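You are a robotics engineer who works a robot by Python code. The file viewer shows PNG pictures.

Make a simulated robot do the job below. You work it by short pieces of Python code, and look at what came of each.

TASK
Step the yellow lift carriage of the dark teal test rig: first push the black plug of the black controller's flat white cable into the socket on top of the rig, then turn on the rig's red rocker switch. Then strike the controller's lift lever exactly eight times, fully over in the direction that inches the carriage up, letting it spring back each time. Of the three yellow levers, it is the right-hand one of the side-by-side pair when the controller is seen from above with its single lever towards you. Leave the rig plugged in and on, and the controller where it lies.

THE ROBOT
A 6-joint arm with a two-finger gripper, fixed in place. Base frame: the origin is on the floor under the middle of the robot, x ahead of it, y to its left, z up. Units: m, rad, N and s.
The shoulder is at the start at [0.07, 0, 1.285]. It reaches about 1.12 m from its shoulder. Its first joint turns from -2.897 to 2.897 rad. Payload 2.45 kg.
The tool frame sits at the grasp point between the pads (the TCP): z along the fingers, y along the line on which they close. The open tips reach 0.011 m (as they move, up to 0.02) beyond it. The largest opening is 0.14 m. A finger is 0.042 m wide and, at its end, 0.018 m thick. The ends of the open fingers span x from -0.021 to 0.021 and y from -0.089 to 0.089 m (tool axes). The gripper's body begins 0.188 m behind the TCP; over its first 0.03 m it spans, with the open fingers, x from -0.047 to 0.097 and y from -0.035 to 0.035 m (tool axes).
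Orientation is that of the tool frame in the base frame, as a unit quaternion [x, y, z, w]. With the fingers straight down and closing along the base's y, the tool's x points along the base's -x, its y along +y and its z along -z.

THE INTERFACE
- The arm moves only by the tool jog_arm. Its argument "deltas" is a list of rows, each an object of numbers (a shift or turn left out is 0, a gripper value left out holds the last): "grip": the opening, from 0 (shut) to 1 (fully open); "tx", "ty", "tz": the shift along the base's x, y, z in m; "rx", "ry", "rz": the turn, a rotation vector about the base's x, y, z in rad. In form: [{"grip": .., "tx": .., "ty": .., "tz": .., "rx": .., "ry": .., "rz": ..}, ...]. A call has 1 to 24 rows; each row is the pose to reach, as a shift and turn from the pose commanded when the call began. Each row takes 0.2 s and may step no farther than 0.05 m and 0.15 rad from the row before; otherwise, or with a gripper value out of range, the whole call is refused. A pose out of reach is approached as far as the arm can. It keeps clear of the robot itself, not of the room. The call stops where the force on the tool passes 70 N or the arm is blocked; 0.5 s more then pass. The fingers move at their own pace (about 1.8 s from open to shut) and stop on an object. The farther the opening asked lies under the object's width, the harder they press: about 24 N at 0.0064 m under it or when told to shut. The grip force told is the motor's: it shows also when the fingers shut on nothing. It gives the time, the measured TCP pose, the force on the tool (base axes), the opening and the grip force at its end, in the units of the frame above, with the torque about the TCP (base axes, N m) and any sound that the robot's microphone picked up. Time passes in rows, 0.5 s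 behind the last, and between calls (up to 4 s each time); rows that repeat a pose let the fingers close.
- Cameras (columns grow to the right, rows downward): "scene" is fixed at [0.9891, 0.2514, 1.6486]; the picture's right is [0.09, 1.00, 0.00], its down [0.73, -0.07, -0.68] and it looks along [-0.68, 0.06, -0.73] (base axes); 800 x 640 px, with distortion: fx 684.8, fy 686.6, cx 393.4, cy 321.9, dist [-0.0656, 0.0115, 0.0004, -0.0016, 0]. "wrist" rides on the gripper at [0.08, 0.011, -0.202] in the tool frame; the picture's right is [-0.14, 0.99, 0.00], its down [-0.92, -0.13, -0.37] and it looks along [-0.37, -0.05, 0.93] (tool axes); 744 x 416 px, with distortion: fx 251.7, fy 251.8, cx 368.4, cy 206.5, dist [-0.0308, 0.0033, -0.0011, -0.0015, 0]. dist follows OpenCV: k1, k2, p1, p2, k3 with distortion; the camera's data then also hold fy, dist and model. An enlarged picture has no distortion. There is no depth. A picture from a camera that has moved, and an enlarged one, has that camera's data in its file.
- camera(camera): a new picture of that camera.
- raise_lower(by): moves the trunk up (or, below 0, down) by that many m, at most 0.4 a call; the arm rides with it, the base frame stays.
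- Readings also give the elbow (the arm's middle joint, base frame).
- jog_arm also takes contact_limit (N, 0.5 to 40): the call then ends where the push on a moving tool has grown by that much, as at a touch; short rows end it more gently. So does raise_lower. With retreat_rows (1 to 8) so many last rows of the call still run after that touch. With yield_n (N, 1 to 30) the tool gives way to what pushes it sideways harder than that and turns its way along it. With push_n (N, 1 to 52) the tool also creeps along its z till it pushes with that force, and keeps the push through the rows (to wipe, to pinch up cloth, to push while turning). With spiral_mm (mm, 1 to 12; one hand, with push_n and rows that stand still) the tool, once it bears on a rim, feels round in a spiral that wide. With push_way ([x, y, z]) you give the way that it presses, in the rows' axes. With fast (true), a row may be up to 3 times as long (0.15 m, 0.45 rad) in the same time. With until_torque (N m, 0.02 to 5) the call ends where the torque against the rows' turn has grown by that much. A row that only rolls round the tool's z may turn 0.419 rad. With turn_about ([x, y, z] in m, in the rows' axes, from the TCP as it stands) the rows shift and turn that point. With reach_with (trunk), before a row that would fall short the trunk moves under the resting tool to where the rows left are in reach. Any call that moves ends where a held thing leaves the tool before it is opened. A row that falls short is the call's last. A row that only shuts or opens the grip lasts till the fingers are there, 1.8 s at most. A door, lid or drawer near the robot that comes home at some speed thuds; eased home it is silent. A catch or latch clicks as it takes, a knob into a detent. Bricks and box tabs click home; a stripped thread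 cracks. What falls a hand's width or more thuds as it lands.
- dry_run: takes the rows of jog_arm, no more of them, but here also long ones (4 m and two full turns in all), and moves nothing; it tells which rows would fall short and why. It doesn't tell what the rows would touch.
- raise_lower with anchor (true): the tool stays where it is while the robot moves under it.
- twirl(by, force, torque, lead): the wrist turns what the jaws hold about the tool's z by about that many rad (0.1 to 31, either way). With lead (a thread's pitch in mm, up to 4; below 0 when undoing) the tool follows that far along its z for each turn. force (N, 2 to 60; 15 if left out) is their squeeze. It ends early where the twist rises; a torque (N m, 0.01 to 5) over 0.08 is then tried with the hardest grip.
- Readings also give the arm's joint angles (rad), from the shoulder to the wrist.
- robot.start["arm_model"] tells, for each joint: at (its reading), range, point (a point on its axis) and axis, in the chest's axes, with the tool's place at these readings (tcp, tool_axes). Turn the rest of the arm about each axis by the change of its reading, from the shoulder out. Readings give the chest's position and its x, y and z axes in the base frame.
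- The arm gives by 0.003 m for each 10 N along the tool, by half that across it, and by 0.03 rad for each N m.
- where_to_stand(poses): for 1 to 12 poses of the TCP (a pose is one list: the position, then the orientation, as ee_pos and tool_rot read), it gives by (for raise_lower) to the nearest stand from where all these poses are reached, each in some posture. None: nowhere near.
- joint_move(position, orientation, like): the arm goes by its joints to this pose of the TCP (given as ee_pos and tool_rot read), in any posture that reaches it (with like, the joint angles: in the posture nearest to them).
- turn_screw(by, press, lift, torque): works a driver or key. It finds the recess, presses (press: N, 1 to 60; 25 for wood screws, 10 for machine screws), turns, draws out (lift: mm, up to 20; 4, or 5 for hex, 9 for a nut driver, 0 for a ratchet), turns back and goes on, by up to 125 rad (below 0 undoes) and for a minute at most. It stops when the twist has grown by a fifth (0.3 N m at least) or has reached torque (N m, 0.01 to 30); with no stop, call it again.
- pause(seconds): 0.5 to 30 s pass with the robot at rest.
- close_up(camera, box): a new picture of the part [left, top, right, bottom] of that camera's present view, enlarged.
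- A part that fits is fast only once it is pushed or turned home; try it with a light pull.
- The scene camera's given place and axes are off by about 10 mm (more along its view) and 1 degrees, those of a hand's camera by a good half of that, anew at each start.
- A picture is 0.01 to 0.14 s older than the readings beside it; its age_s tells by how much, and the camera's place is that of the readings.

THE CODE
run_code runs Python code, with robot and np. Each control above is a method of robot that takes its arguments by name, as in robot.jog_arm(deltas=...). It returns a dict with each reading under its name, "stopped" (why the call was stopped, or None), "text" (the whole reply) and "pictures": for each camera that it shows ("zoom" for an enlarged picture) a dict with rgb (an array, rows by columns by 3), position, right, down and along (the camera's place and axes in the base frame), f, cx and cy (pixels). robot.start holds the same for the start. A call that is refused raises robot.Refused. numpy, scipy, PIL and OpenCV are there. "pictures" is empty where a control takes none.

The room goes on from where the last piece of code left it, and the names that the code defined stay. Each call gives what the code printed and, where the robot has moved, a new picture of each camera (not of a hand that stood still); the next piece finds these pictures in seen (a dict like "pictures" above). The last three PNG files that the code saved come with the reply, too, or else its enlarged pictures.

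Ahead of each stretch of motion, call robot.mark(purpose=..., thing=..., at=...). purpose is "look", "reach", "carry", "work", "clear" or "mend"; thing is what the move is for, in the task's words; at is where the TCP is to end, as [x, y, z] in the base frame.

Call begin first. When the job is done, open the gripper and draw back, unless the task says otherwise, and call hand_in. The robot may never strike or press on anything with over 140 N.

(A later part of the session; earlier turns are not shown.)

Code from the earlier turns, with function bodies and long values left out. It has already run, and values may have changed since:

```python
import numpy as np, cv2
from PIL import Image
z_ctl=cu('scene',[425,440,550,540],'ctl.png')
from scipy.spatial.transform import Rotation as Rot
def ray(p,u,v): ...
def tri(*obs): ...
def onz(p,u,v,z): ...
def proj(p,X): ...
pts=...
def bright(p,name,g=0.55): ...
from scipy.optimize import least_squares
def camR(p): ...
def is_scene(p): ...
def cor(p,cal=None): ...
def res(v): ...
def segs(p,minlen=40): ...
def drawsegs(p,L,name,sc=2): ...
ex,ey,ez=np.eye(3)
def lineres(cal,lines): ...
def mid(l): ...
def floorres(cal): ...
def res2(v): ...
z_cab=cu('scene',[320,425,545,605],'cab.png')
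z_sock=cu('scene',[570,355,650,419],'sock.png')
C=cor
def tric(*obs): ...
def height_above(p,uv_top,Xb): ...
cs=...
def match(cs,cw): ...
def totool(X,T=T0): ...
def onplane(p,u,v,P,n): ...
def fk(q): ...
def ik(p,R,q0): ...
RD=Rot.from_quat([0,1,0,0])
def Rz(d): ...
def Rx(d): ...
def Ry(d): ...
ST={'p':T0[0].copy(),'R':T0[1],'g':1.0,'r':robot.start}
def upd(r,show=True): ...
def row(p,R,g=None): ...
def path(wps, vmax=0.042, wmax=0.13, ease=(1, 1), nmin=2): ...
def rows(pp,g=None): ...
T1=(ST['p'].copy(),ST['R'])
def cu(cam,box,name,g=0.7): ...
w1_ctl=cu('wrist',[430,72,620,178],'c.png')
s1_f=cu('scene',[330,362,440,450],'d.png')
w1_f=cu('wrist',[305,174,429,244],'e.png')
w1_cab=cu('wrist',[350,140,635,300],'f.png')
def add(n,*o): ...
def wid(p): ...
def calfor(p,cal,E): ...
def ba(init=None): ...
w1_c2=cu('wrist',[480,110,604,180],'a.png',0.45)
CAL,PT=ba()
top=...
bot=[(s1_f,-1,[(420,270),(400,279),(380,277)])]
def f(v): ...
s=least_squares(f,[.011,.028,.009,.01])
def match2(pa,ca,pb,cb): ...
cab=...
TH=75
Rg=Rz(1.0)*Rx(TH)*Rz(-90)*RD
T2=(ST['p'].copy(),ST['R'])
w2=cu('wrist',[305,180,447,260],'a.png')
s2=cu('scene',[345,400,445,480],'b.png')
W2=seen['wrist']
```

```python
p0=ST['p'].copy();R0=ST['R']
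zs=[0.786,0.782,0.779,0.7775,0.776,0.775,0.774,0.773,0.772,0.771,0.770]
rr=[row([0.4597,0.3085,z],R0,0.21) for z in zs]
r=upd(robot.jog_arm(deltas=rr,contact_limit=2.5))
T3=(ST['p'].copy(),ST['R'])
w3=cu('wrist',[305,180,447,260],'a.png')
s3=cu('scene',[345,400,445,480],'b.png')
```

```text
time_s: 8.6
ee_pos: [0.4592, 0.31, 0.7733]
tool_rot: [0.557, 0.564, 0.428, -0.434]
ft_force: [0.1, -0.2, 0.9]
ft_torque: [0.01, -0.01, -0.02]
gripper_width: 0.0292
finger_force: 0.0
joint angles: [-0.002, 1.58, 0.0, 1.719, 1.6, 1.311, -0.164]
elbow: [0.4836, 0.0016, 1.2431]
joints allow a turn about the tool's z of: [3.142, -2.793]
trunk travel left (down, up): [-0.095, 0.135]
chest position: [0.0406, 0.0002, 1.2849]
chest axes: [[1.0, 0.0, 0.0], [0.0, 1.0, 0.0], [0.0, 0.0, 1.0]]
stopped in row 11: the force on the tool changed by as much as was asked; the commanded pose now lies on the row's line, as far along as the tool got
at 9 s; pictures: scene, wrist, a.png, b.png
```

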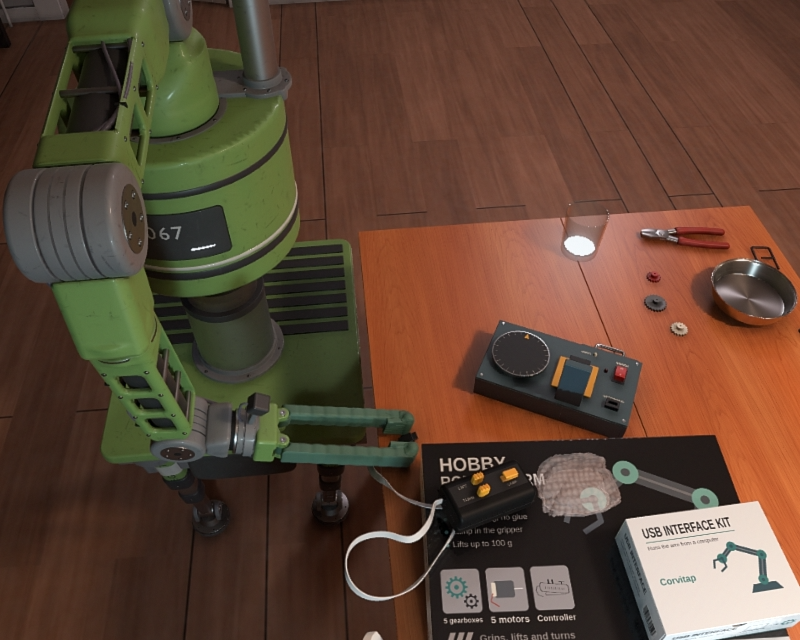

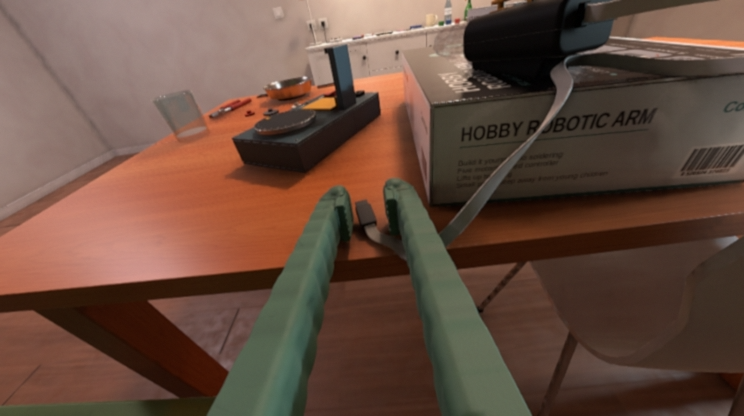

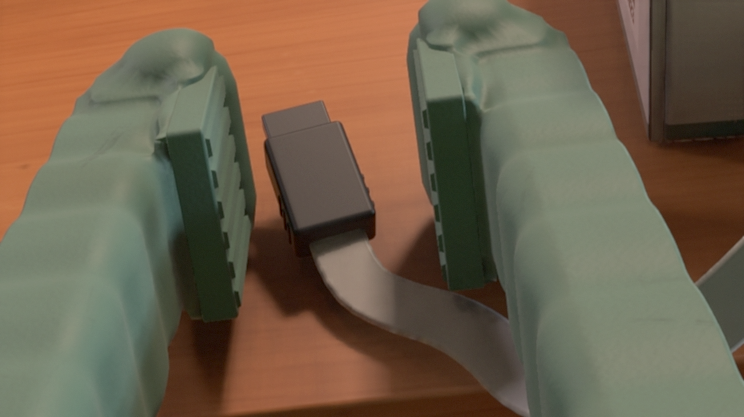

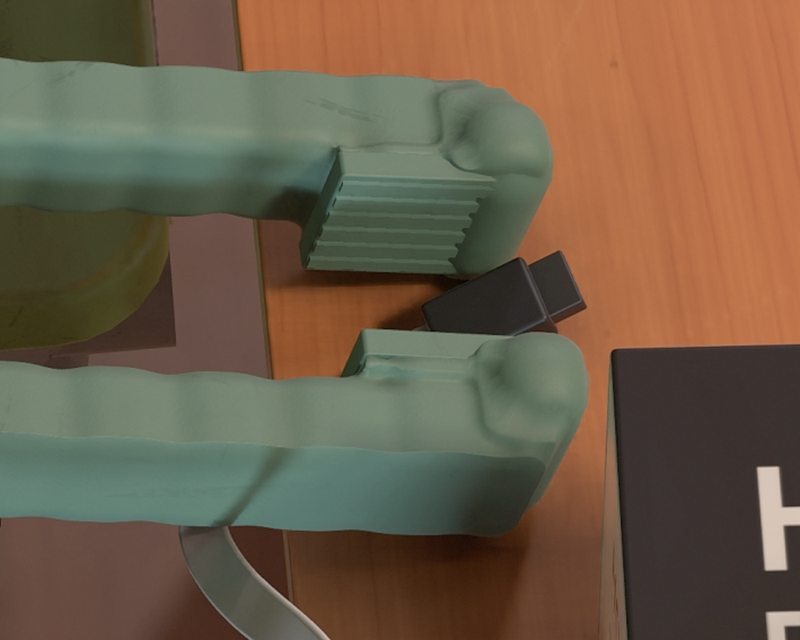

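```python
W3=seen['wrist']
for a,b in [((558,252),(263,116)),((583,297),(323,101)),((521,259),(267,140)),((424,306),(296,229)),((551,319),(338,121))]:
    X,e=tric((s3,*a),(w3,*b));print(X,totool(X,T3),round(e[0],4))
for a,b in [((344,176),(203,130)),((340,148),(166,135)),((307,269),(237,318)),((364,330),(427,101))]:
    X,e=tric((s3,*a),(w3,*b));print(X,totool(X,T3),round(e[0],4))
# finger outline in its centre plane
for uv in [(552,165),(545,195),(532,230),(518,257)]:
    print(totool(onplane(s3,*uv,T3[0]+T3[1].apply([0,-0.0245,0]),T3[1].apply([0,1,0])),T3))
for uv in [(495,180),(484,198),(463,252),(455,272)]:
    print('rib',totool(onplane(s3,*uv,T3[0]+T3[1].apply([0,-0.015,0]),T3[1].apply([0,1,0])),T3))
```

```text
[0.4473 0.3274 0.7688] [ 0.0002 -0.0117  0.0181] 0.0006
[0.458  0.3308 0.7685] [ 0.0007 -0.001   0.0213] 0.0002
[0.4481 0.3202 0.7686] [-0.0019 -0.011   0.0112] 0.0005
[0.4527 0.3013 0.7629] [-0.0122 -0.0066 -0.0056] 0.0008
[0.461  0.3245 0.7677] [-0.0017  0.002   0.0154] 0.0007
[0.4438 0.2873 0.7958] [ 0.0159 -0.0157 -0.0275] 0.0005
[0.4381 0.287  0.7961] [ 0.0162 -0.0214 -0.0278] 0.0002
[0.4435 0.2798 0.7646] [-0.0161 -0.0161 -0.0267] 0.0006
[0.4768 0.2879 0.7954] [ 0.0156  0.0173 -0.0272] 0.0006
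[ 0.0091 -0.0245  0.016 ]
[-0.0011 -0.0245  0.0175]
[-0.0132 -0.0245  0.0182]
[-0.0227 -0.0245  0.018 ]
rib [ 0.0171 -0.015   0.0013]
rib [ 0.011  -0.015   0.0008]
rib [-0.0074 -0.015   0.0016]
rib [-0.0144 -0.015   0.0019]
at 9 s; pictures: none, as the robot has not moved
```

```python
rr=[dict(tx=-0.0007,ty=-0.0017,tz=0.0005,grip=0.17),dict(tx=-0.0014,ty=-0.0035,tz=0.0006,grip=0.125),dict(tx=-0.0014,ty=-0.0035,tz=0.0006,grip=0.125)]
r=upd(robot.jog_arm(deltas=rr))
T4=(ST['p'].copy(),ST['R'])
w4=cu('wrist',[305,180,447,260],'a.png')
s4=cu('scene',[345,400,445,480],'b.png')
```

```text
time_s: 9.3
ee_pos: [0.4595, 0.3058, 0.7736]
tool_rot: [0.557, 0.565, 0.428, -0.434]
ft_force: [-0.3, -0.4, 0.0]
ft_torque: [0.02, 0.01, -0.01]
gripper_width: 0.0172
finger_force: 0.0
joint angles: [0.007, 1.58, 0.0, 1.724, 1.593, 1.309, -0.168]
elbow: [0.4865, -0.0066, 1.2421]
joints allow a turn about the tool's z of: [3.142, -2.793]
trunk travel left (down, up): [-0.095, 0.135]
chest position: [0.0406, 0.0001, 1.2849]
chest axes: [[1.0, 0.0, 0.0], [0.0, 1.0, 0.0001], [0.0, -0.0001, 1.0]]
at 9 s; pictures: scene, wrist, a.png, b.png
```

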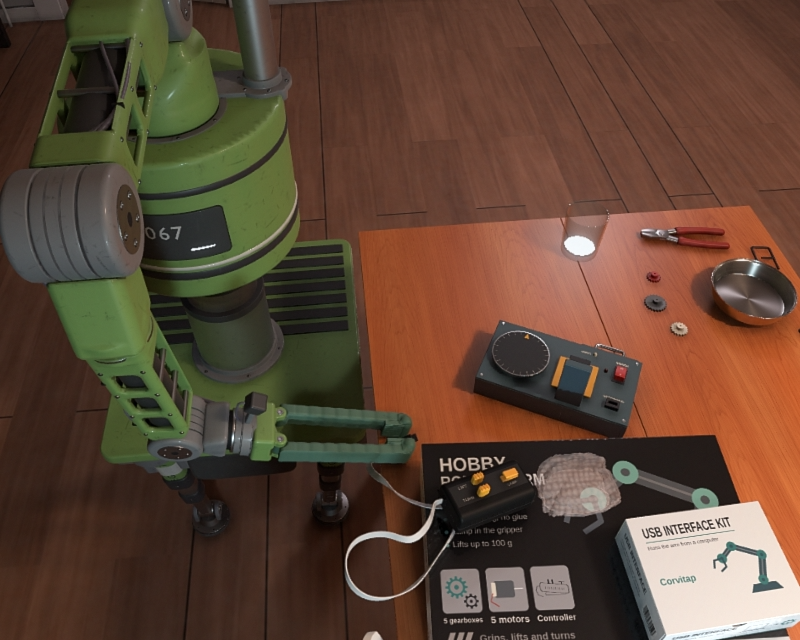

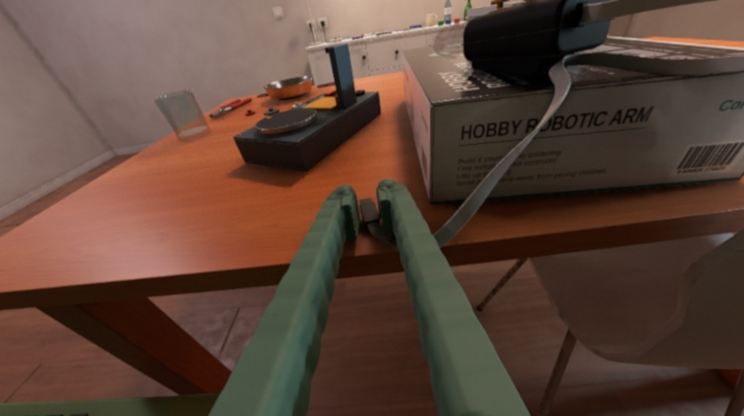

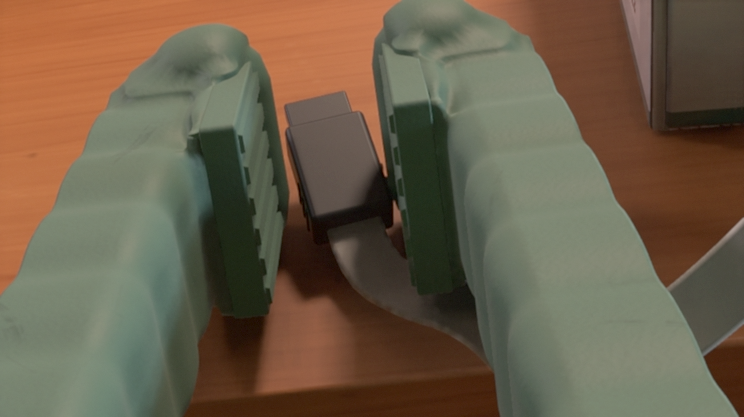

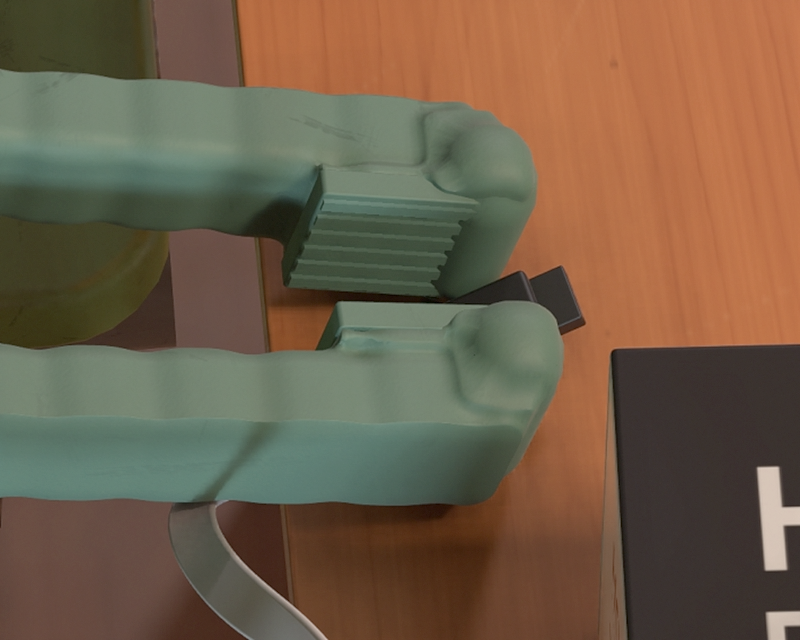

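```python
# plug frame: X = its up side, Y = width, Z = toward the nose; origin in the middle of the body
PM={'tl':[.0020,-.0057,.0179],'tr':[.0020,.0057,.0179],'fl':[.0043,-.0068,.0104],'fr':[.0043,.0068,.0104],'bl':[.0043,-.0068,-.0104],'br':[.0043,.0068,-.0104]}
for k in list(PM):PM[k+'_']=[-PM[k][0],PM[k][1],PM[k][2]]
def fitplug(obs,T,v0=None):
    def f(v):
        R=Rot.from_rotvec(v[3:]);r=[]
        for p,k,uv in obs:
            X=T[0]+T[1].apply(v[:3]+R.apply(PM[k]));r+=list(proj(C(p),X)[0]-uv)
        return np.array(r)
    s=least_squares(f,[-.01,0,.01,0,.5,0] if v0 is None else v0,x_scale=[.001]*3+[.1]*3)
    R=Rot.from_rotvec(s.x[3:]);a=R.apply([0,0,1])
    print('centre',s.x[:3],'axis',a,'width axis',R.apply([0,1,0]),'phi',np.degrees(np.arctan2(a[0],a[2])),'res',s.fun.round(1))
    print('a0',(np.array([-.012,0,.0085])-s.x[:3])@a,'reach',(np.array([.012,0,.0085])-s.x[:3])@a+.009)
    return s.x
v4=fitplug([(w4,'tl',(286,105)),(w4,'tr',(346,92)),(w4,'fl',(288,128)),(w4,'fr',(361,112)),(w4,'bl',(312,217)),(w4,'br',(388,199)),(s4,'tl',(562,266)),(s4,'tr',(581,313)),(s4,'fl',(523,272))],T4)
```

```text
centre [-0.0107 -0.0008  0.0096] axis [ 0.4778 -0.1577  0.8642] width axis [0.0437 0.9868 0.1559] phi 28.94052485888848 res [ 0.4  0.4 -0.1 -0.4 -0.7  0.3 -0.7 -0.7 -0.1  0.5  1.2  0.1  1.2 -0.3 -0.   2.6 -1.  -2.5]
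a0 -0.0017122424093626784 reach 0.01875604482325071
at 9 s; pictures: none, as the robot has not moved
```

```python
rr=[dict(tx=-0.0003,ty=-0.0028),dict(tx=-0.0003,ty=-0.0028,grip=0.0)]
r=upd(robot.jog_arm(deltas=rr))
T5=(ST['p'].copy(),ST['R'])
w5=cu('wrist',[305,180,447,260],'a.png')
s5=cu('scene',[345,400,445,480],'b.png')
```

```text
time_s: 10.2
ee_pos: [0.4587, 0.3025, 0.7741]
tool_rot: [0.557, 0.565, 0.428, -0.434]
ft_force: [0.3, -0.1, 1.8]
ft_torque: [-0.03, 0.02, 0.0]
gripper_width: 0.0153
finger_force: 23.6
joint angles: [0.016, 1.58, 0.0, 1.724, 1.587, 1.307, -0.169]
elbow: [0.4853, -0.0069, 1.2404]
joints allow a turn about the tool's z of: [3.142, -2.793]
trunk travel left (down, up): [-0.095, 0.135]
chest position: [0.0406, 0.0002, 1.2849]
chest axes: [[1.0, 0.0, 0.0], [0.0, 1.0, 0.0], [0.0, 0.0, 1.0]]
at 10 s; pictures: scene, wrist, a.png, b.png
```

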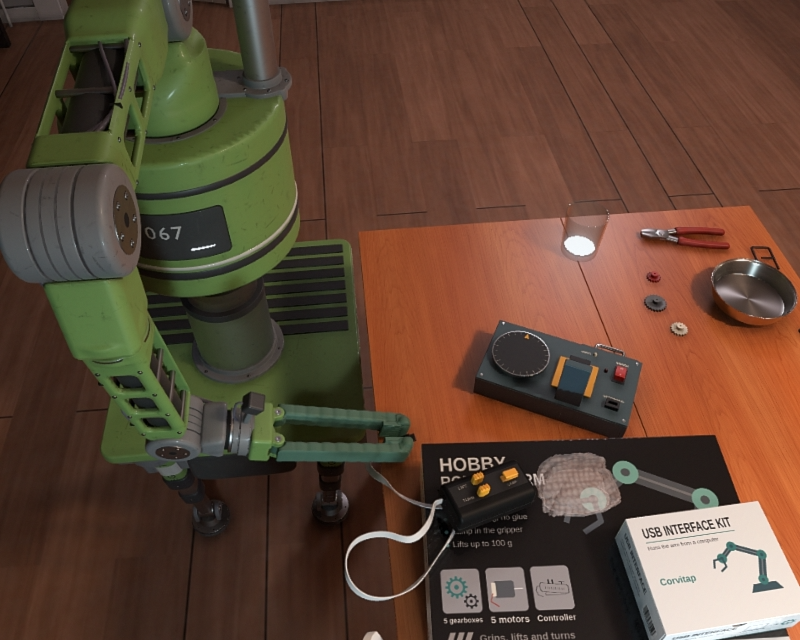

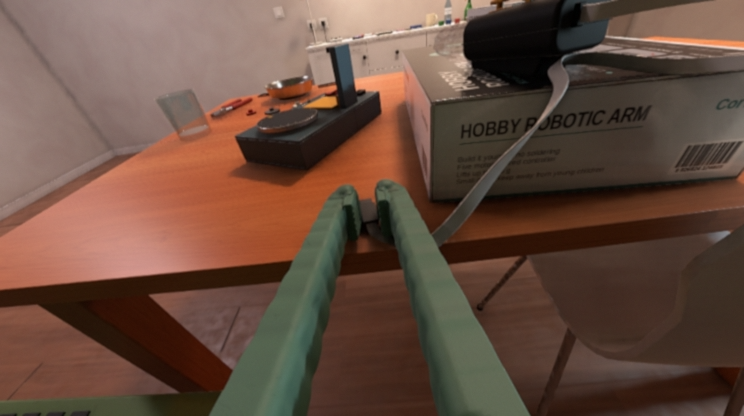

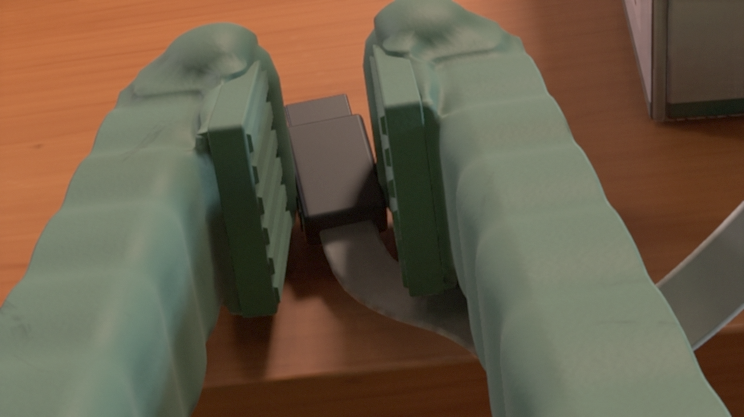

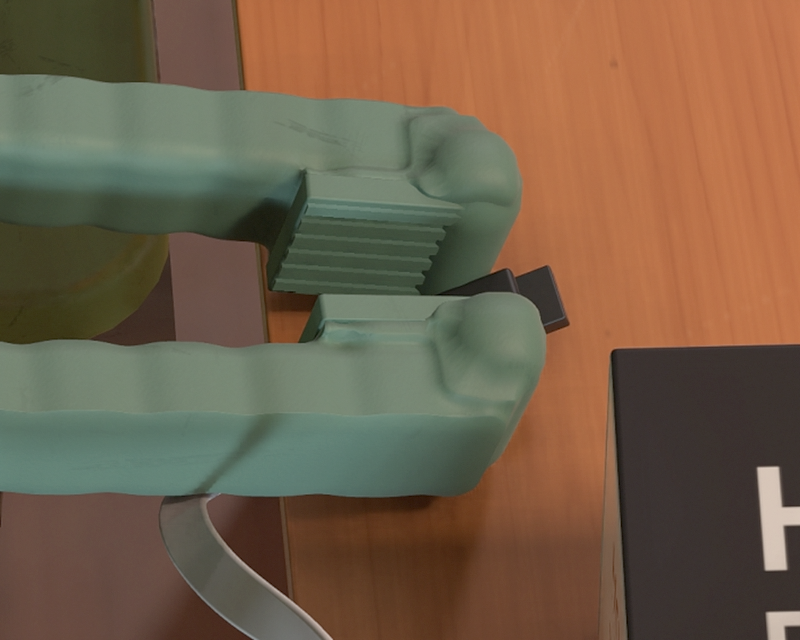

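```python
v5=fitplug([(w5,'tl',(286,106)),(w5,'tr',(346,95)),(w5,'fr',(360,115)),(w5,'bl',(305,220)),(w5,'br',(382,206)),(s5,'tl',(549,266)),(s5,'tr',(565,314)),(s5,'fl',(509,270)),(s5,'tr_',(568,324))],T5)
w5b=cu('wrist',[337,195,399,230],'a.png',0.5)
s5b=cu('scene',[385,418,425,450],'b.png',0.5)
w5c=cu('wrist',[450,10,700,150],'c.png',0.45)
```

```text
centre [-0.0099 -0.0009  0.0097] axis [ 0.4683 -0.1086  0.8769] width axis [0.0467 0.9941 0.0982] phi 28.102637195170477 res [ 2.4  2.2  2.6  0.5  0.6  0.6 -0.2  1.6  1.1 -1.1  1.3 -2.4 -0.3 -0.3 -0.3 -4.8  1.1  0.1]
a0 -0.002158245461370182 reach 0.018080100080868744
at 10 s; pictures: a.png, b.png, c.png
```

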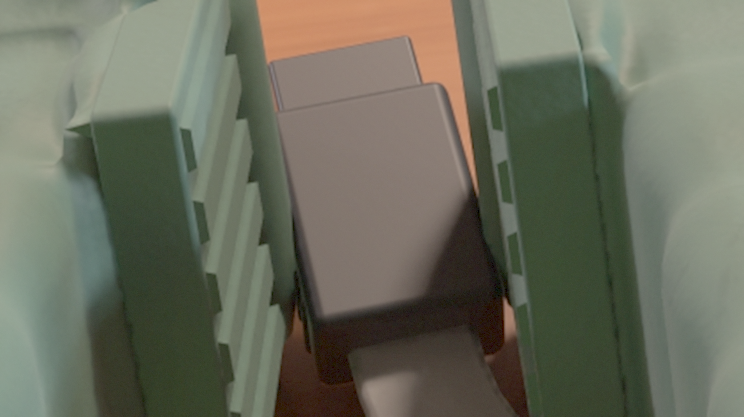

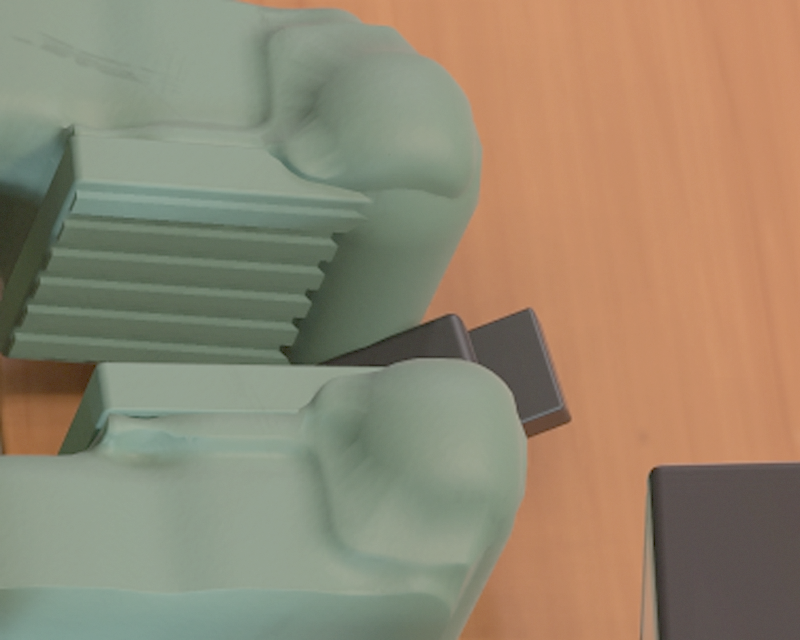

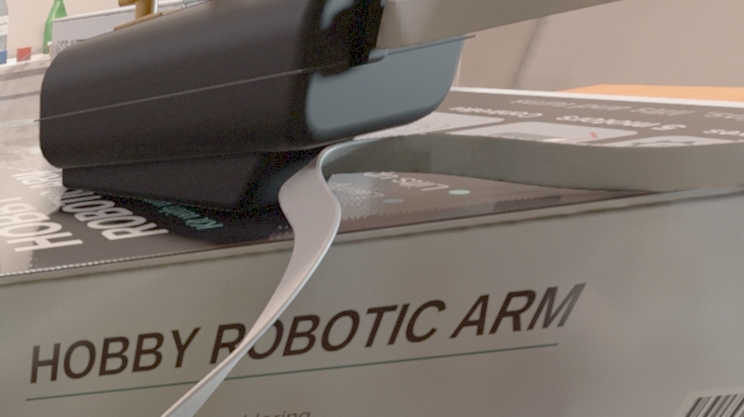

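```python
w5d=cu('wrist',[455,30,597,110],'a.png',0.35)
print(tric((w1_c2,130,289),(w5c,247,209)))
print(tric((w1_ctl,110,238),(w5c,64,186)))
print('seam corner',tric((w1_c2,208,167),(w5c,315,70)),tric((w1_c2,484,80),(w5c,474,36)),tric((w1_ctl,83,172),(w5c,38,120)))
print('cable top',tric((w1_c2,372,205),(w5c,425,134)))
print('body bottom',tric((w1_c2,215,246),(w5c,312,148)))
```

```text
(array([0.6114, 0.3548, 0.8507]), [0.0005492086506974497, 0.0005492086506974452])
(array([0.5861, 0.4326, 0.8503]), [0.000459622196473141, 0.0004596221964729513])
seam corner (array([0.6094, 0.3374, 0.885 ]), [0.0004629768742536461, 0.00046297687425374604]) (array([0.663 , 0.3557, 0.8849]), [0.0009757636630086158, 0.0009757636630086047]) (array([0.5762, 0.439 , 0.8732]), [0.0005775237590639387, 0.0005775237590639793])
cable top (array([0.6505, 0.3496, 0.8649]), [0.002036604326424569, 0.002036604326424389])
body bottom (array([0.6167, 0.3411, 0.8669]), [0.0003749745705055819, 0.0003749745705054787])
at 10 s; pictures: a.png
```

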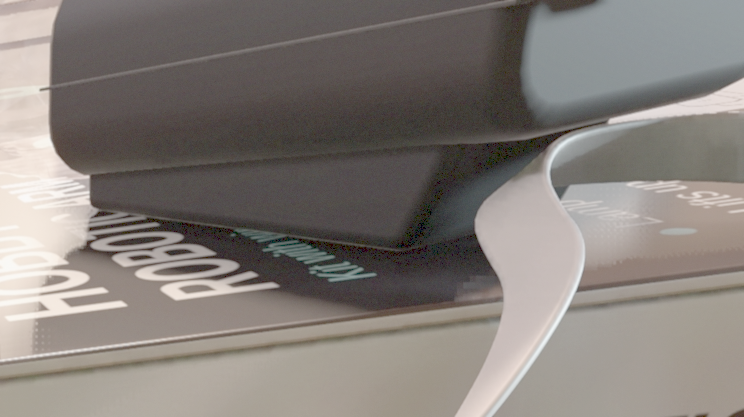

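```python
for a,b in [((531,310),(271,63)),((565,405),(408,38)),((454,316),(277,113))]:
    X,e=tric((s5b,*a),(w5b,*b));print(totool(X,T5),round(e[0],4))
top=[(s5b,-1,[(440,66),(465,95),(479,135),(481,170)]),(s5b,1,[(430,358),(475,364),(510,395),(526,450)]),(w5,-1,[(172,40),(195,26),(220,23),(245,28)]),(w5,1,[(385,8),(378,15),(450,3)])]
def f(v):
    r=[]
    for p,sy,L in top:
        c=T5[0]+T5[1].apply([v[0],sy*v[1]+v[4],v[2]])
        for uv in L:
            o,d=ray(C(p),*uv);r.append(np.linalg.norm(np.cross(c-o,d))-v[3])
    return np.array(r)*1e3
s=least_squares(f,[.011,.017,.009,.009,0]);print(s.x,s.fun.round(1))
a=Rot.from_rotvec(v5[3:]).apply([0,0,1])
for sy in(-1,1):print('reach',(np.array([s.x[0],sy*s.x[1],s.x[2]])-v5[:3])@a+s.x[3])
zt=0.7967
b1=onz(C(z_sock),340,518,zt);b2=onz(C(z_sock),474,560,zt)
print(height_above(z_sock,(350,491),b1),height_above(z_sock,(485,534),b2))
zs=0.804
Q=np.array([onz(C(z_sock),*uv,zs) for uv in [(370,418),(503,459),(485,534),(350,491),(385,447),(476,476),(469,503),(378,475)]])
print(Q,Q[:4].mean(0),Q[4:].mean(0),np.linalg.norm(Q[4]-Q[5]),np.linalg.norm(Q[5]-Q[6]))
for a_,b_ in [('rig s4','rig screw'),('rig s3','rig s2'),('rig s2','rig screw'),('rig s3','rig s4')]:
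    d=PT[b_]-PT[a_];print(np.degrees(np.arctan2(d[1],d[0])),np.linalg.norm(d))
```

```text
[ 0.0004 -0.0084  0.0236] 0.0006
[0.0003 0.0027 0.0256] 0.0005
[-0.0009 -0.0079  0.0158] 0.0004
[ 0.0138  0.0176  0.0062  0.0091 -0.0003] [-0.1 -0.2 -0.1  0.5 -0.7 -0.3 -0.2 -0.1  0.6  0.1 -0.2  0.3  0.3  0.5 -0.4]
reach 0.01890811939728971
reach 0.015086389301186373
[0.4541 0.6138 0.8039] [0.4638 0.6319 0.8037]
[[0.4412 0.6209 0.804 ]
 [0.4508 0.6388 0.804 ]
 [0.4639 0.6317 0.804 ]
 [0.4541 0.6138 0.804 ]
 [0.4467 0.6216 0.804 ]
 [0.4534 0.6337 0.804 ]
 [0.4582 0.6311 0.804 ]
 [0.4517 0.6189 0.804 ]] [0.4525 0.6263 0.804 ] [0.4525 0.6263 0.804 ] 0.013885161902796348 0.005402561244810888
61.17591391717052 0.2231235098911108
61.25330416754273 0.2230539457627845
-28.697209853419757 0.11538076967820136
-28.731572866386582 0.11507773724168151
at 10 s; pictures: none, as the robot has not moved
```

```python
ang=np.radians(61.25);U=np.array([np.cos(ang),np.sin(ang),0]);V=np.array([np.sin(ang),-np.cos(ang),0])
SOCK=np.array([0.4525,0.6263,0.804])
Rpw=Rot.from_matrix(np.stack([-V,U,-ez],1))
Rpt=Ry(27)*Rx(2)
print(Rpt.apply([0,0,1]))
Ri=Rpw*Rpt.inv()
tip_t=v5[:3]+Rot.from_rotvec(v5[3:]).apply([0,0,0.018]);print(tip_t)
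hover=SOCK+[0,0,0.018]-Ri.apply(tip_t);print(hover)
def slerp(Ra,Rb,t):return Rot.from_rotvec((Rb*Ra.inv()).as_rotvec()*t)*Ra
R0=ST['R']
wps=[([0.459,0.306,0.83],slerp(R0,Ri,0.04)),([0.468,0.37,0.915],slerp(R0,Ri,0.33)),([0.478,0.50,0.945],slerp(R0,Ri,0.7)),([0.462,0.612,0.92],slerp(R0,Ri,0.97)),(hover+[0.001,-0.001,0.035],Ri),(hover,Ri)]
pp=path(wps,vmax=0.034,wmax=0.125)
q=np.array(ST['r']['joint angles'])
for p,R in pp:
    q,e=ik(p,R,q);print(p,q,round(e,4))
print(len(pp),robot.dry_run(deltas=rows(pp))['text'] if len(pp)<=24 else '')
```

```text
[ 0.4537 -0.0349  0.8905]
[-0.0014 -0.0028  0.0255]
[0.4422 0.6343 0.8442]
[0.4587 0.3026 0.7838] [ 0.0157  1.5498  0.      1.757   1.5847  1.3024 -0.1756] 0.0
[0.4588 0.3036 0.8058] [ 0.0084  1.482  -0.      1.8232  1.5893  1.2825 -0.1874] 0.0
[0.4591 0.3073 0.8373] [-0.0145  1.3664 -0.      1.9206  1.601   1.2303 -0.204 ] 0.0
[0.4607 0.3179 0.8642] [-0.0692  1.2315 -0.      2.0089  1.6289  1.1378 -0.216 ] 0.0
[0.4627 0.3308 0.883 ] [-0.1351  1.1168 -0.      2.0651  1.6568  1.0393 -0.2131] 0.0
[0.4648 0.3449 0.8976] [-0.2079  1.0163 -0.      2.0996  1.6773  0.9346 -0.196 ] 0.0
[0.4668 0.3598 0.9092] [-0.2863  0.9298 -0.      2.1156  1.6852  0.8234 -0.164 ] 0.0
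[0.4687 0.376  0.9178] [-0.3698  0.8596 -0.      2.114   1.6748  0.7064 -0.1147] 0.0
[0.4707 0.3943 0.9252] [-0.4585  0.8039 -0.      2.0944  1.6303  0.5849 -0.032 ] 0.0
[0.4729 0.4145 0.9319] [-0.5499  0.7643 -0.      2.0565  1.5224  0.4643  0.1096] 0.0
[0.4749 0.4363 0.9375] [-0.641   0.7429 -0.      2.0011  1.299   0.3573  0.3588] 0.0
[0.4766 0.459  0.9418] [-0.7296  0.7405 -0.      1.9297  0.8943  0.2904  0.7788] 0.0
[0.4777 0.4822 0.9444] [-0.814   0.7566 -0.      1.8439  0.3829  0.2973  1.2944] 0.0
[0.4779 0.5054 0.9449] [-0.8933  0.7901 -0.      1.7458 -0.0057  0.3737  1.6757] 0.0
[0.4768 0.5284 0.9433] [-0.9679  0.8396 -0.      1.6365 -0.2364  0.4864  1.8889] 0.0
[0.4744 0.5519 0.9398] [-1.0381  0.9047 -0.      1.5125 -0.374   0.6167  1.9987] 0.0
[0.4707 0.5765 0.9341] [-1.1042  0.9873 -0.      1.3681 -0.462   0.7581  2.0477] 0.0
[0.4646 0.6037 0.9244] [-1.1681  1.0955 -0.      1.1891 -0.5218  0.9106  2.0568] 0.0
[0.4524 0.625  0.9043] [-1.2156  1.1979 -0.      1.0444 -0.5478  1.0046  2.0596] 0.0
[0.4431 0.6335 0.8758] [-1.2376  1.273  -0.      0.9704 -0.5582  1.0249  2.0736] 0.0
[0.4423 0.6342 0.8538] [-1.2389  1.3161 -0.      0.9405 -0.5622  1.0143  2.0828] 0.0
[0.4422 0.6343 0.8442] [-1.2391  1.3353 -0.      0.9267 -0.564   1.0098  2.0863] 0.0
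22 every row is in reach
at 10 s; pictures: scene, wrist
```

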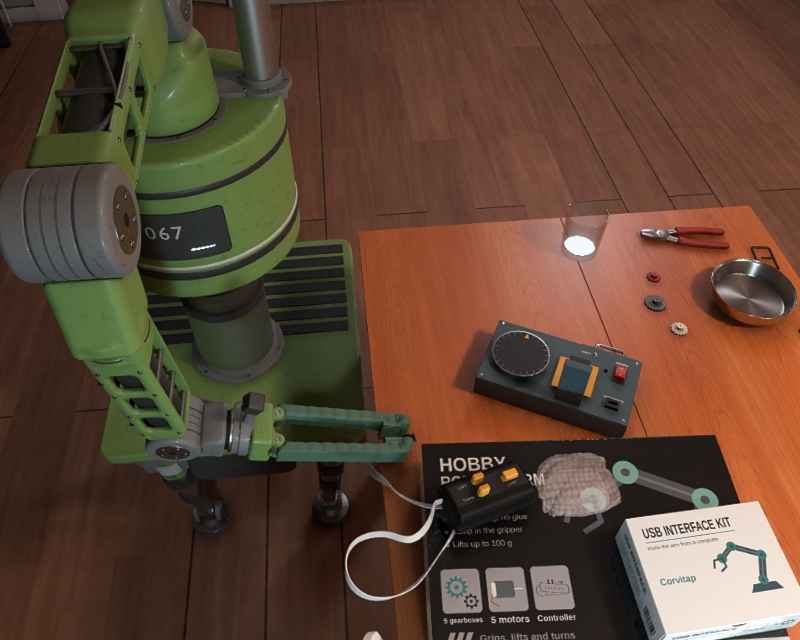

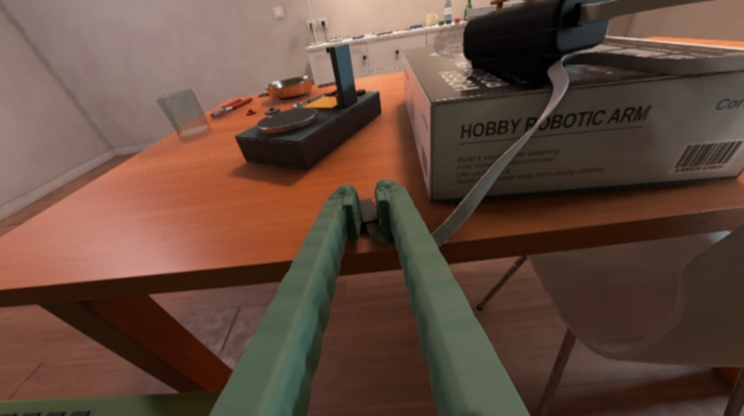

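```python
robot.mark(purpose='carry',thing='black plug',at=hover.tolist())
wps=[([0.459,0.306,0.83],slerp(R0,Ri,0.04)),([0.468,0.37,0.912],slerp(R0,Ri,0.31)),([0.478,0.48,0.936],slerp(R0,Ri,0.64)),([0.475,0.555,0.934],slerp(R0,Ri,0.85))]
r=upd(robot.jog_arm(deltas=rows(path(wps,vmax=0.03,wmax=0.105))))
T6=(ST['p'].copy(),ST['R'])
s6=cu('scene',[320,340,670,620],'b.png')
```

```text
time_s: 14.7
ee_pos: [0.4749, 0.5554, 0.9326]
tool_rot: [0.318, 0.938, 0.04, 0.13]
ft_force: [-0.4, -0.5, -0.2]
ft_torque: [0.04, 0.01, -0.06]
gripper_width: 0.0153
finger_force: 23.6
joint angles: [-1.051, 0.93, 0.0, 1.485, -0.412, 0.635, 2.03]
elbow: [0.2478, 0.3122, 1.5018]
joints allow a turn about the tool's z of: [0.873, -5.061]
trunk travel left (down, up): [-0.095, 0.135]
chest position: [0.0409, 0.0, 1.2849]
chest axes: [[1.0, 0.0001, -0.0002], [-0.0001, 1.0, 0.0002], [0.0002, -0.0002, 1.0]]
at 15 s; pictures: scene, wrist, b.png
```

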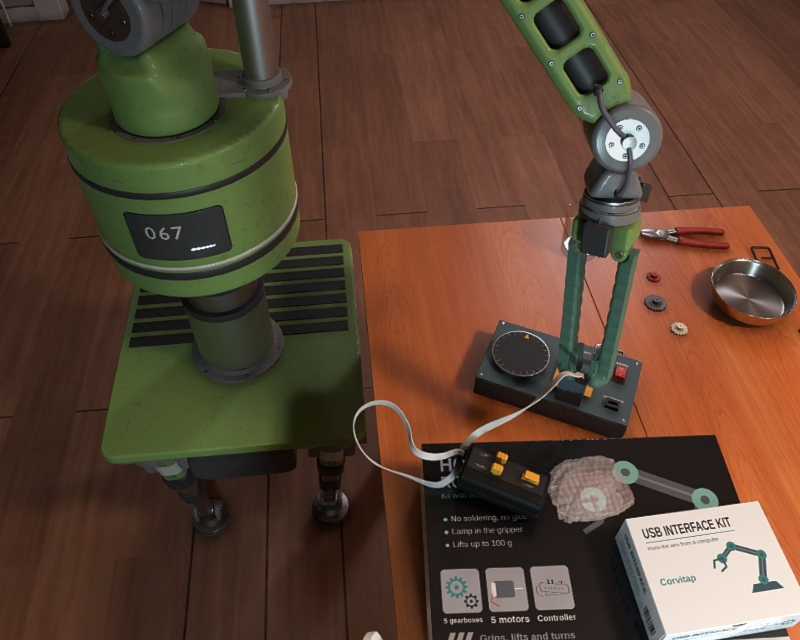

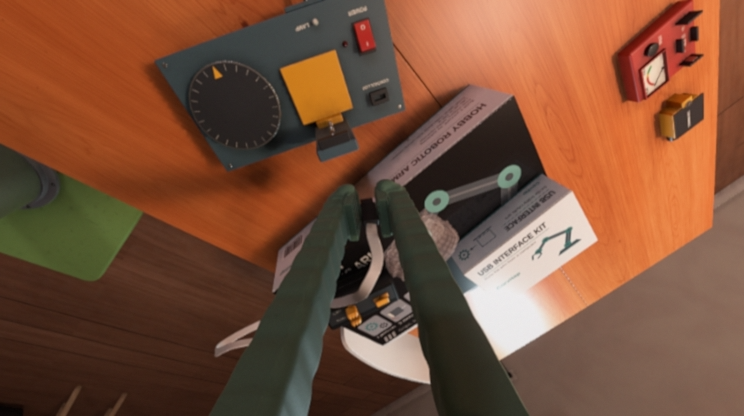

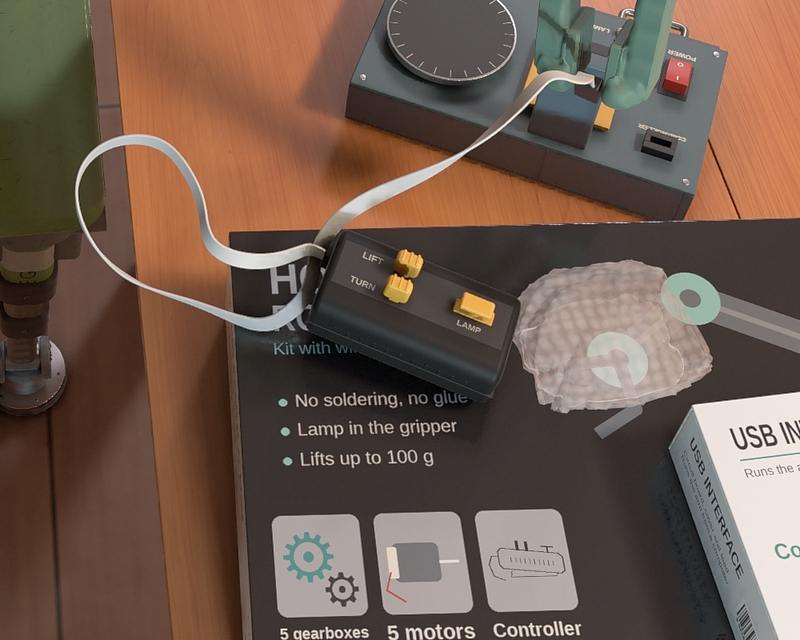

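```python
W6=seen['wrist'];S6=seen['scene']
s6a=cu('scene',[435,425,560,525],'a.png',0.55)
s6b=cu('scene',[340,360,600,568],'b.png',0.6)
w6=cu('wrist',[190,215,470,372],'c.png',0.5)
```

```text
at 15 s; pictures: a.png, b.png, c.png
```

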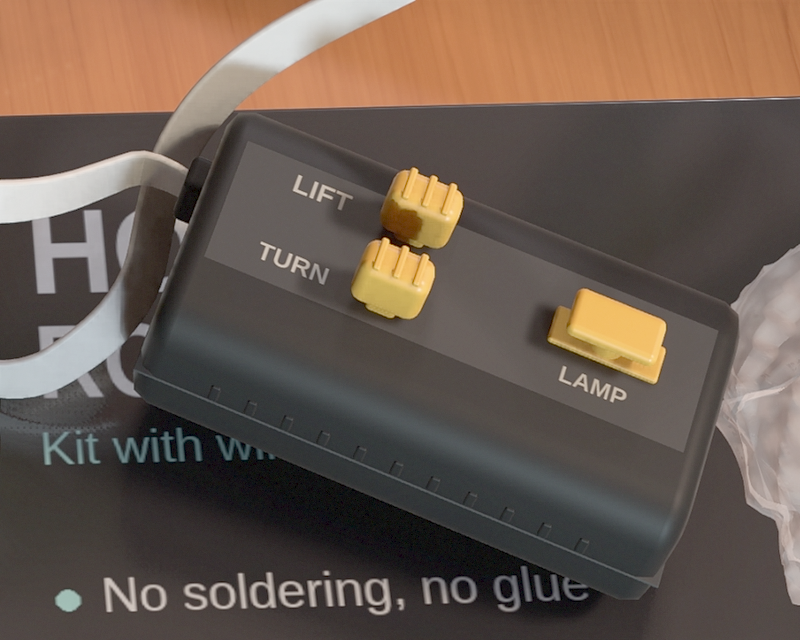

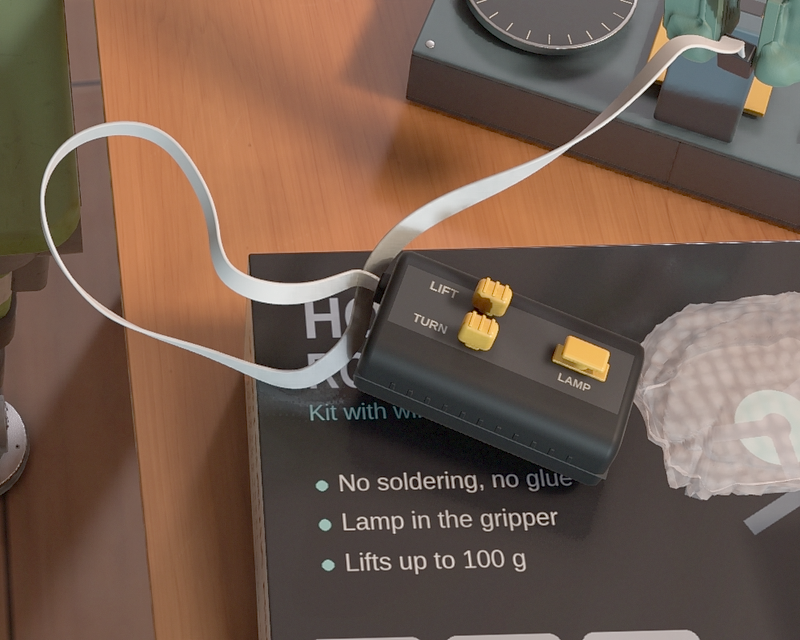

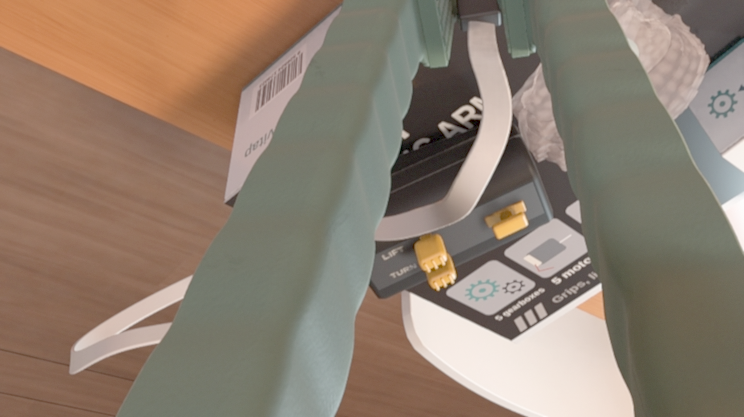

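```python
ZF,ZB=0.9068,0.8966
def ctlpose(p,uvs):
    # panel corners: cable end lift side, cable end turn side, lamp end lift side, lamp end turn side
    P=np.array([onz(C(p),*uv,z) for uv,z in zip(uvs,[ZF,ZF,ZB,ZB])])
    d=(P[2]+P[3]-P[0]-P[1])/2
    print(P,'centre',P.mean(0),'angle',np.degrees(np.arctan2(d[1],d[0])),'len',np.linalg.norm(d),np.linalg.norm(P[0]-P[1]))
    return P.mean(0),np.degrees(np.arctan2(d[1],d[0]))
c0,a0=ctlpose(z_ctl,[(150,303),(218,429),(583,152),(655,269)])
c6,a6=ctlpose(s6a,[(248,141),(205,257),(718,331),(683,452)])
print(c6-c0,a6-a0)
print(tric((s6a,430,187),(w6,436,265)),tric((s6a,398,258),(w6,444,283)),tric((s6a,618,320),(w6,511,227)))
for b in [(470,205),(500,130),(455,215)]:
    best=min([(tric((s6b,*a),(w6,*b))[1][0],a) for a in [(385,250),(410,225),(440,208),(480,188),(520,172),(560,150),(600,120),(640,80),(670,50)]])
    print(b,best,tric((s6b,*best[1]),(w6,*b))[0])
for a in [(45,195),(70,145),(130,127),(55,260)]:print(tric((s6b,*a),(w6,72,362)))
```

```text
[[0.6172 0.3456 0.9068]
 [0.644  0.3543 0.9068]
 [0.5883 0.437  0.8966]
 [0.6149 0.4453 0.8966]] centre [0.6161 0.3955 0.9017] angle 107.63490449936825 len 0.09620564113814115 0.028174246541079487
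[[0.565  0.3859 0.9068]
 [0.5897 0.3731 0.9068]
 [0.6104 0.4711 0.8966]
 [0.6348 0.4582 0.8966]] centre [0.6    0.4221 0.9017] angle 62.03639469316907 len 0.09695526349639955 0.02783259576384672
[-0.0161  0.0265 -0.    ] -45.598509806199175
(array([0.587 , 0.4183, 0.9189]), [0.0018264851547655444, 0.0018264851547656906]) (array([0.6015, 0.4092, 0.9187]), [0.0018476690664060546, 0.001847669066405925]) (array([0.6127, 0.4509, 0.9076]), [0.0016928217443299212, 0.0016928217443299438])
(470, 205) (0.0022708500392695963, (670, 50)) [0.5152 0.5    0.9704]
(500, 130) (0.011467430017882406, (670, 50)) [0.5083 0.5139 0.9543]
(455, 215) (0.0006996546788430262, (670, 50)) [0.5143 0.4972 0.9717]
(array([0.5012, 0.236 , 0.8928]), [0.005123517462564726, 0.005123517462564702])
(array([0.4909, 0.2513, 0.9058]), [0.00035879758152469076, 0.00035879758152467694])
(array([0.4867, 0.2753, 0.9161]), [0.004186078126063558, 0.00418607812606352])
(array([0.5142, 0.2317, 0.8811]), [0.017687225151582487, 0.017687225151582525])
at 15 s; pictures: none, as the robot has not moved
```

```python
old=[((430,268),.895),((405,280),.894),((385,345),.892),((355,385),.895),((320,402),.898),((270,393),.90),((220,382),.90),((165,390),.898),((120,415),.896),((97,460),.893),((95,500),.89),((105,555),.884),((130,590),.878),((180,610),.872),((230,612),.866),((320,580),.858),((385,510),.855),((440,435),.855),((472,372),.856),((425,287),.858),((385,284),.855),((340,272),.849),((295,248),.845)]
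OL=np.array([onz(C(z_cab),*uv,z) for uv,z in old])
print(np.cumsum(np.linalg.norm(np.diff(OL,axis=0),axis=1)))
NL=Rz(a6-a0).apply(OL-c0)+c6
im=s6b['rgb'].copy()
for uv in proj(C(s6b),NL):cv2.circle(im,tuple(int(x) for x in uv),4,(0,255,0),-1)
Image.fromarray(im).save('a.png')
```

```text
[0.0096 0.0335 0.0524 0.0665 0.0833 0.1002 0.1186 0.1353 0.1512 0.1636 0.1806 0.1941 0.2116 0.2287 0.2619 0.2951 0.3278 0.3533 0.3879 0.4026 0.4213
 0.4417]
at 15 s; pictures: a.png
```

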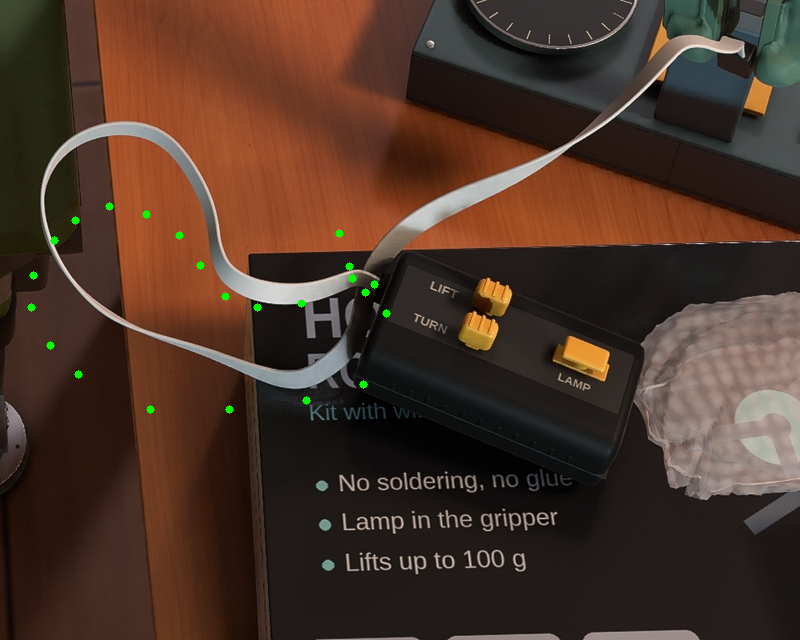

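```python
r=robot.pause(seconds=2.0);print(r['text'])
s6c=cu('scene',[340,360,600,568],'b.png',0.6)
Image.fromarray(((s6c['rgb'].astype(int)+s6b['rgb'])//2).astype(np.uint8)).save('b.png')
w6r=cu('wrist',[260,5,440,125],'a.png',0.6)
s6p=cu('scene',[550,345,625,405],'c.png',0.5)
```

```text
time_s: 16.9
ee_pos: [0.4747, 0.5553, 0.9327]
tool_rot: [0.318, 0.938, 0.04, 0.129]
ft_force: [-0.8, -1.3, -0.9]
mean force: [-0.14, -0.31, -0.13]
ft_torque: [0.02, -0.03, -0.02]
gripper_width: 0.0153
finger_force: 23.6
joint angles: [-1.051, 0.929, 0.0, 1.487, -0.41, 0.635, 2.028]
elbow: [0.2496, 0.3099, 1.4996]
trunk travel left (down, up): [-0.095, 0.135]
chest position: [0.0406, 0.0002, 1.2849]
chest axes: [[1.0, 0.0, 0.0], [0.0, 1.0, 0.0], [0.0, 0.0, 1.0]]
at 17 s; pictures: scene, wrist, b.png, a.png, c.png
```

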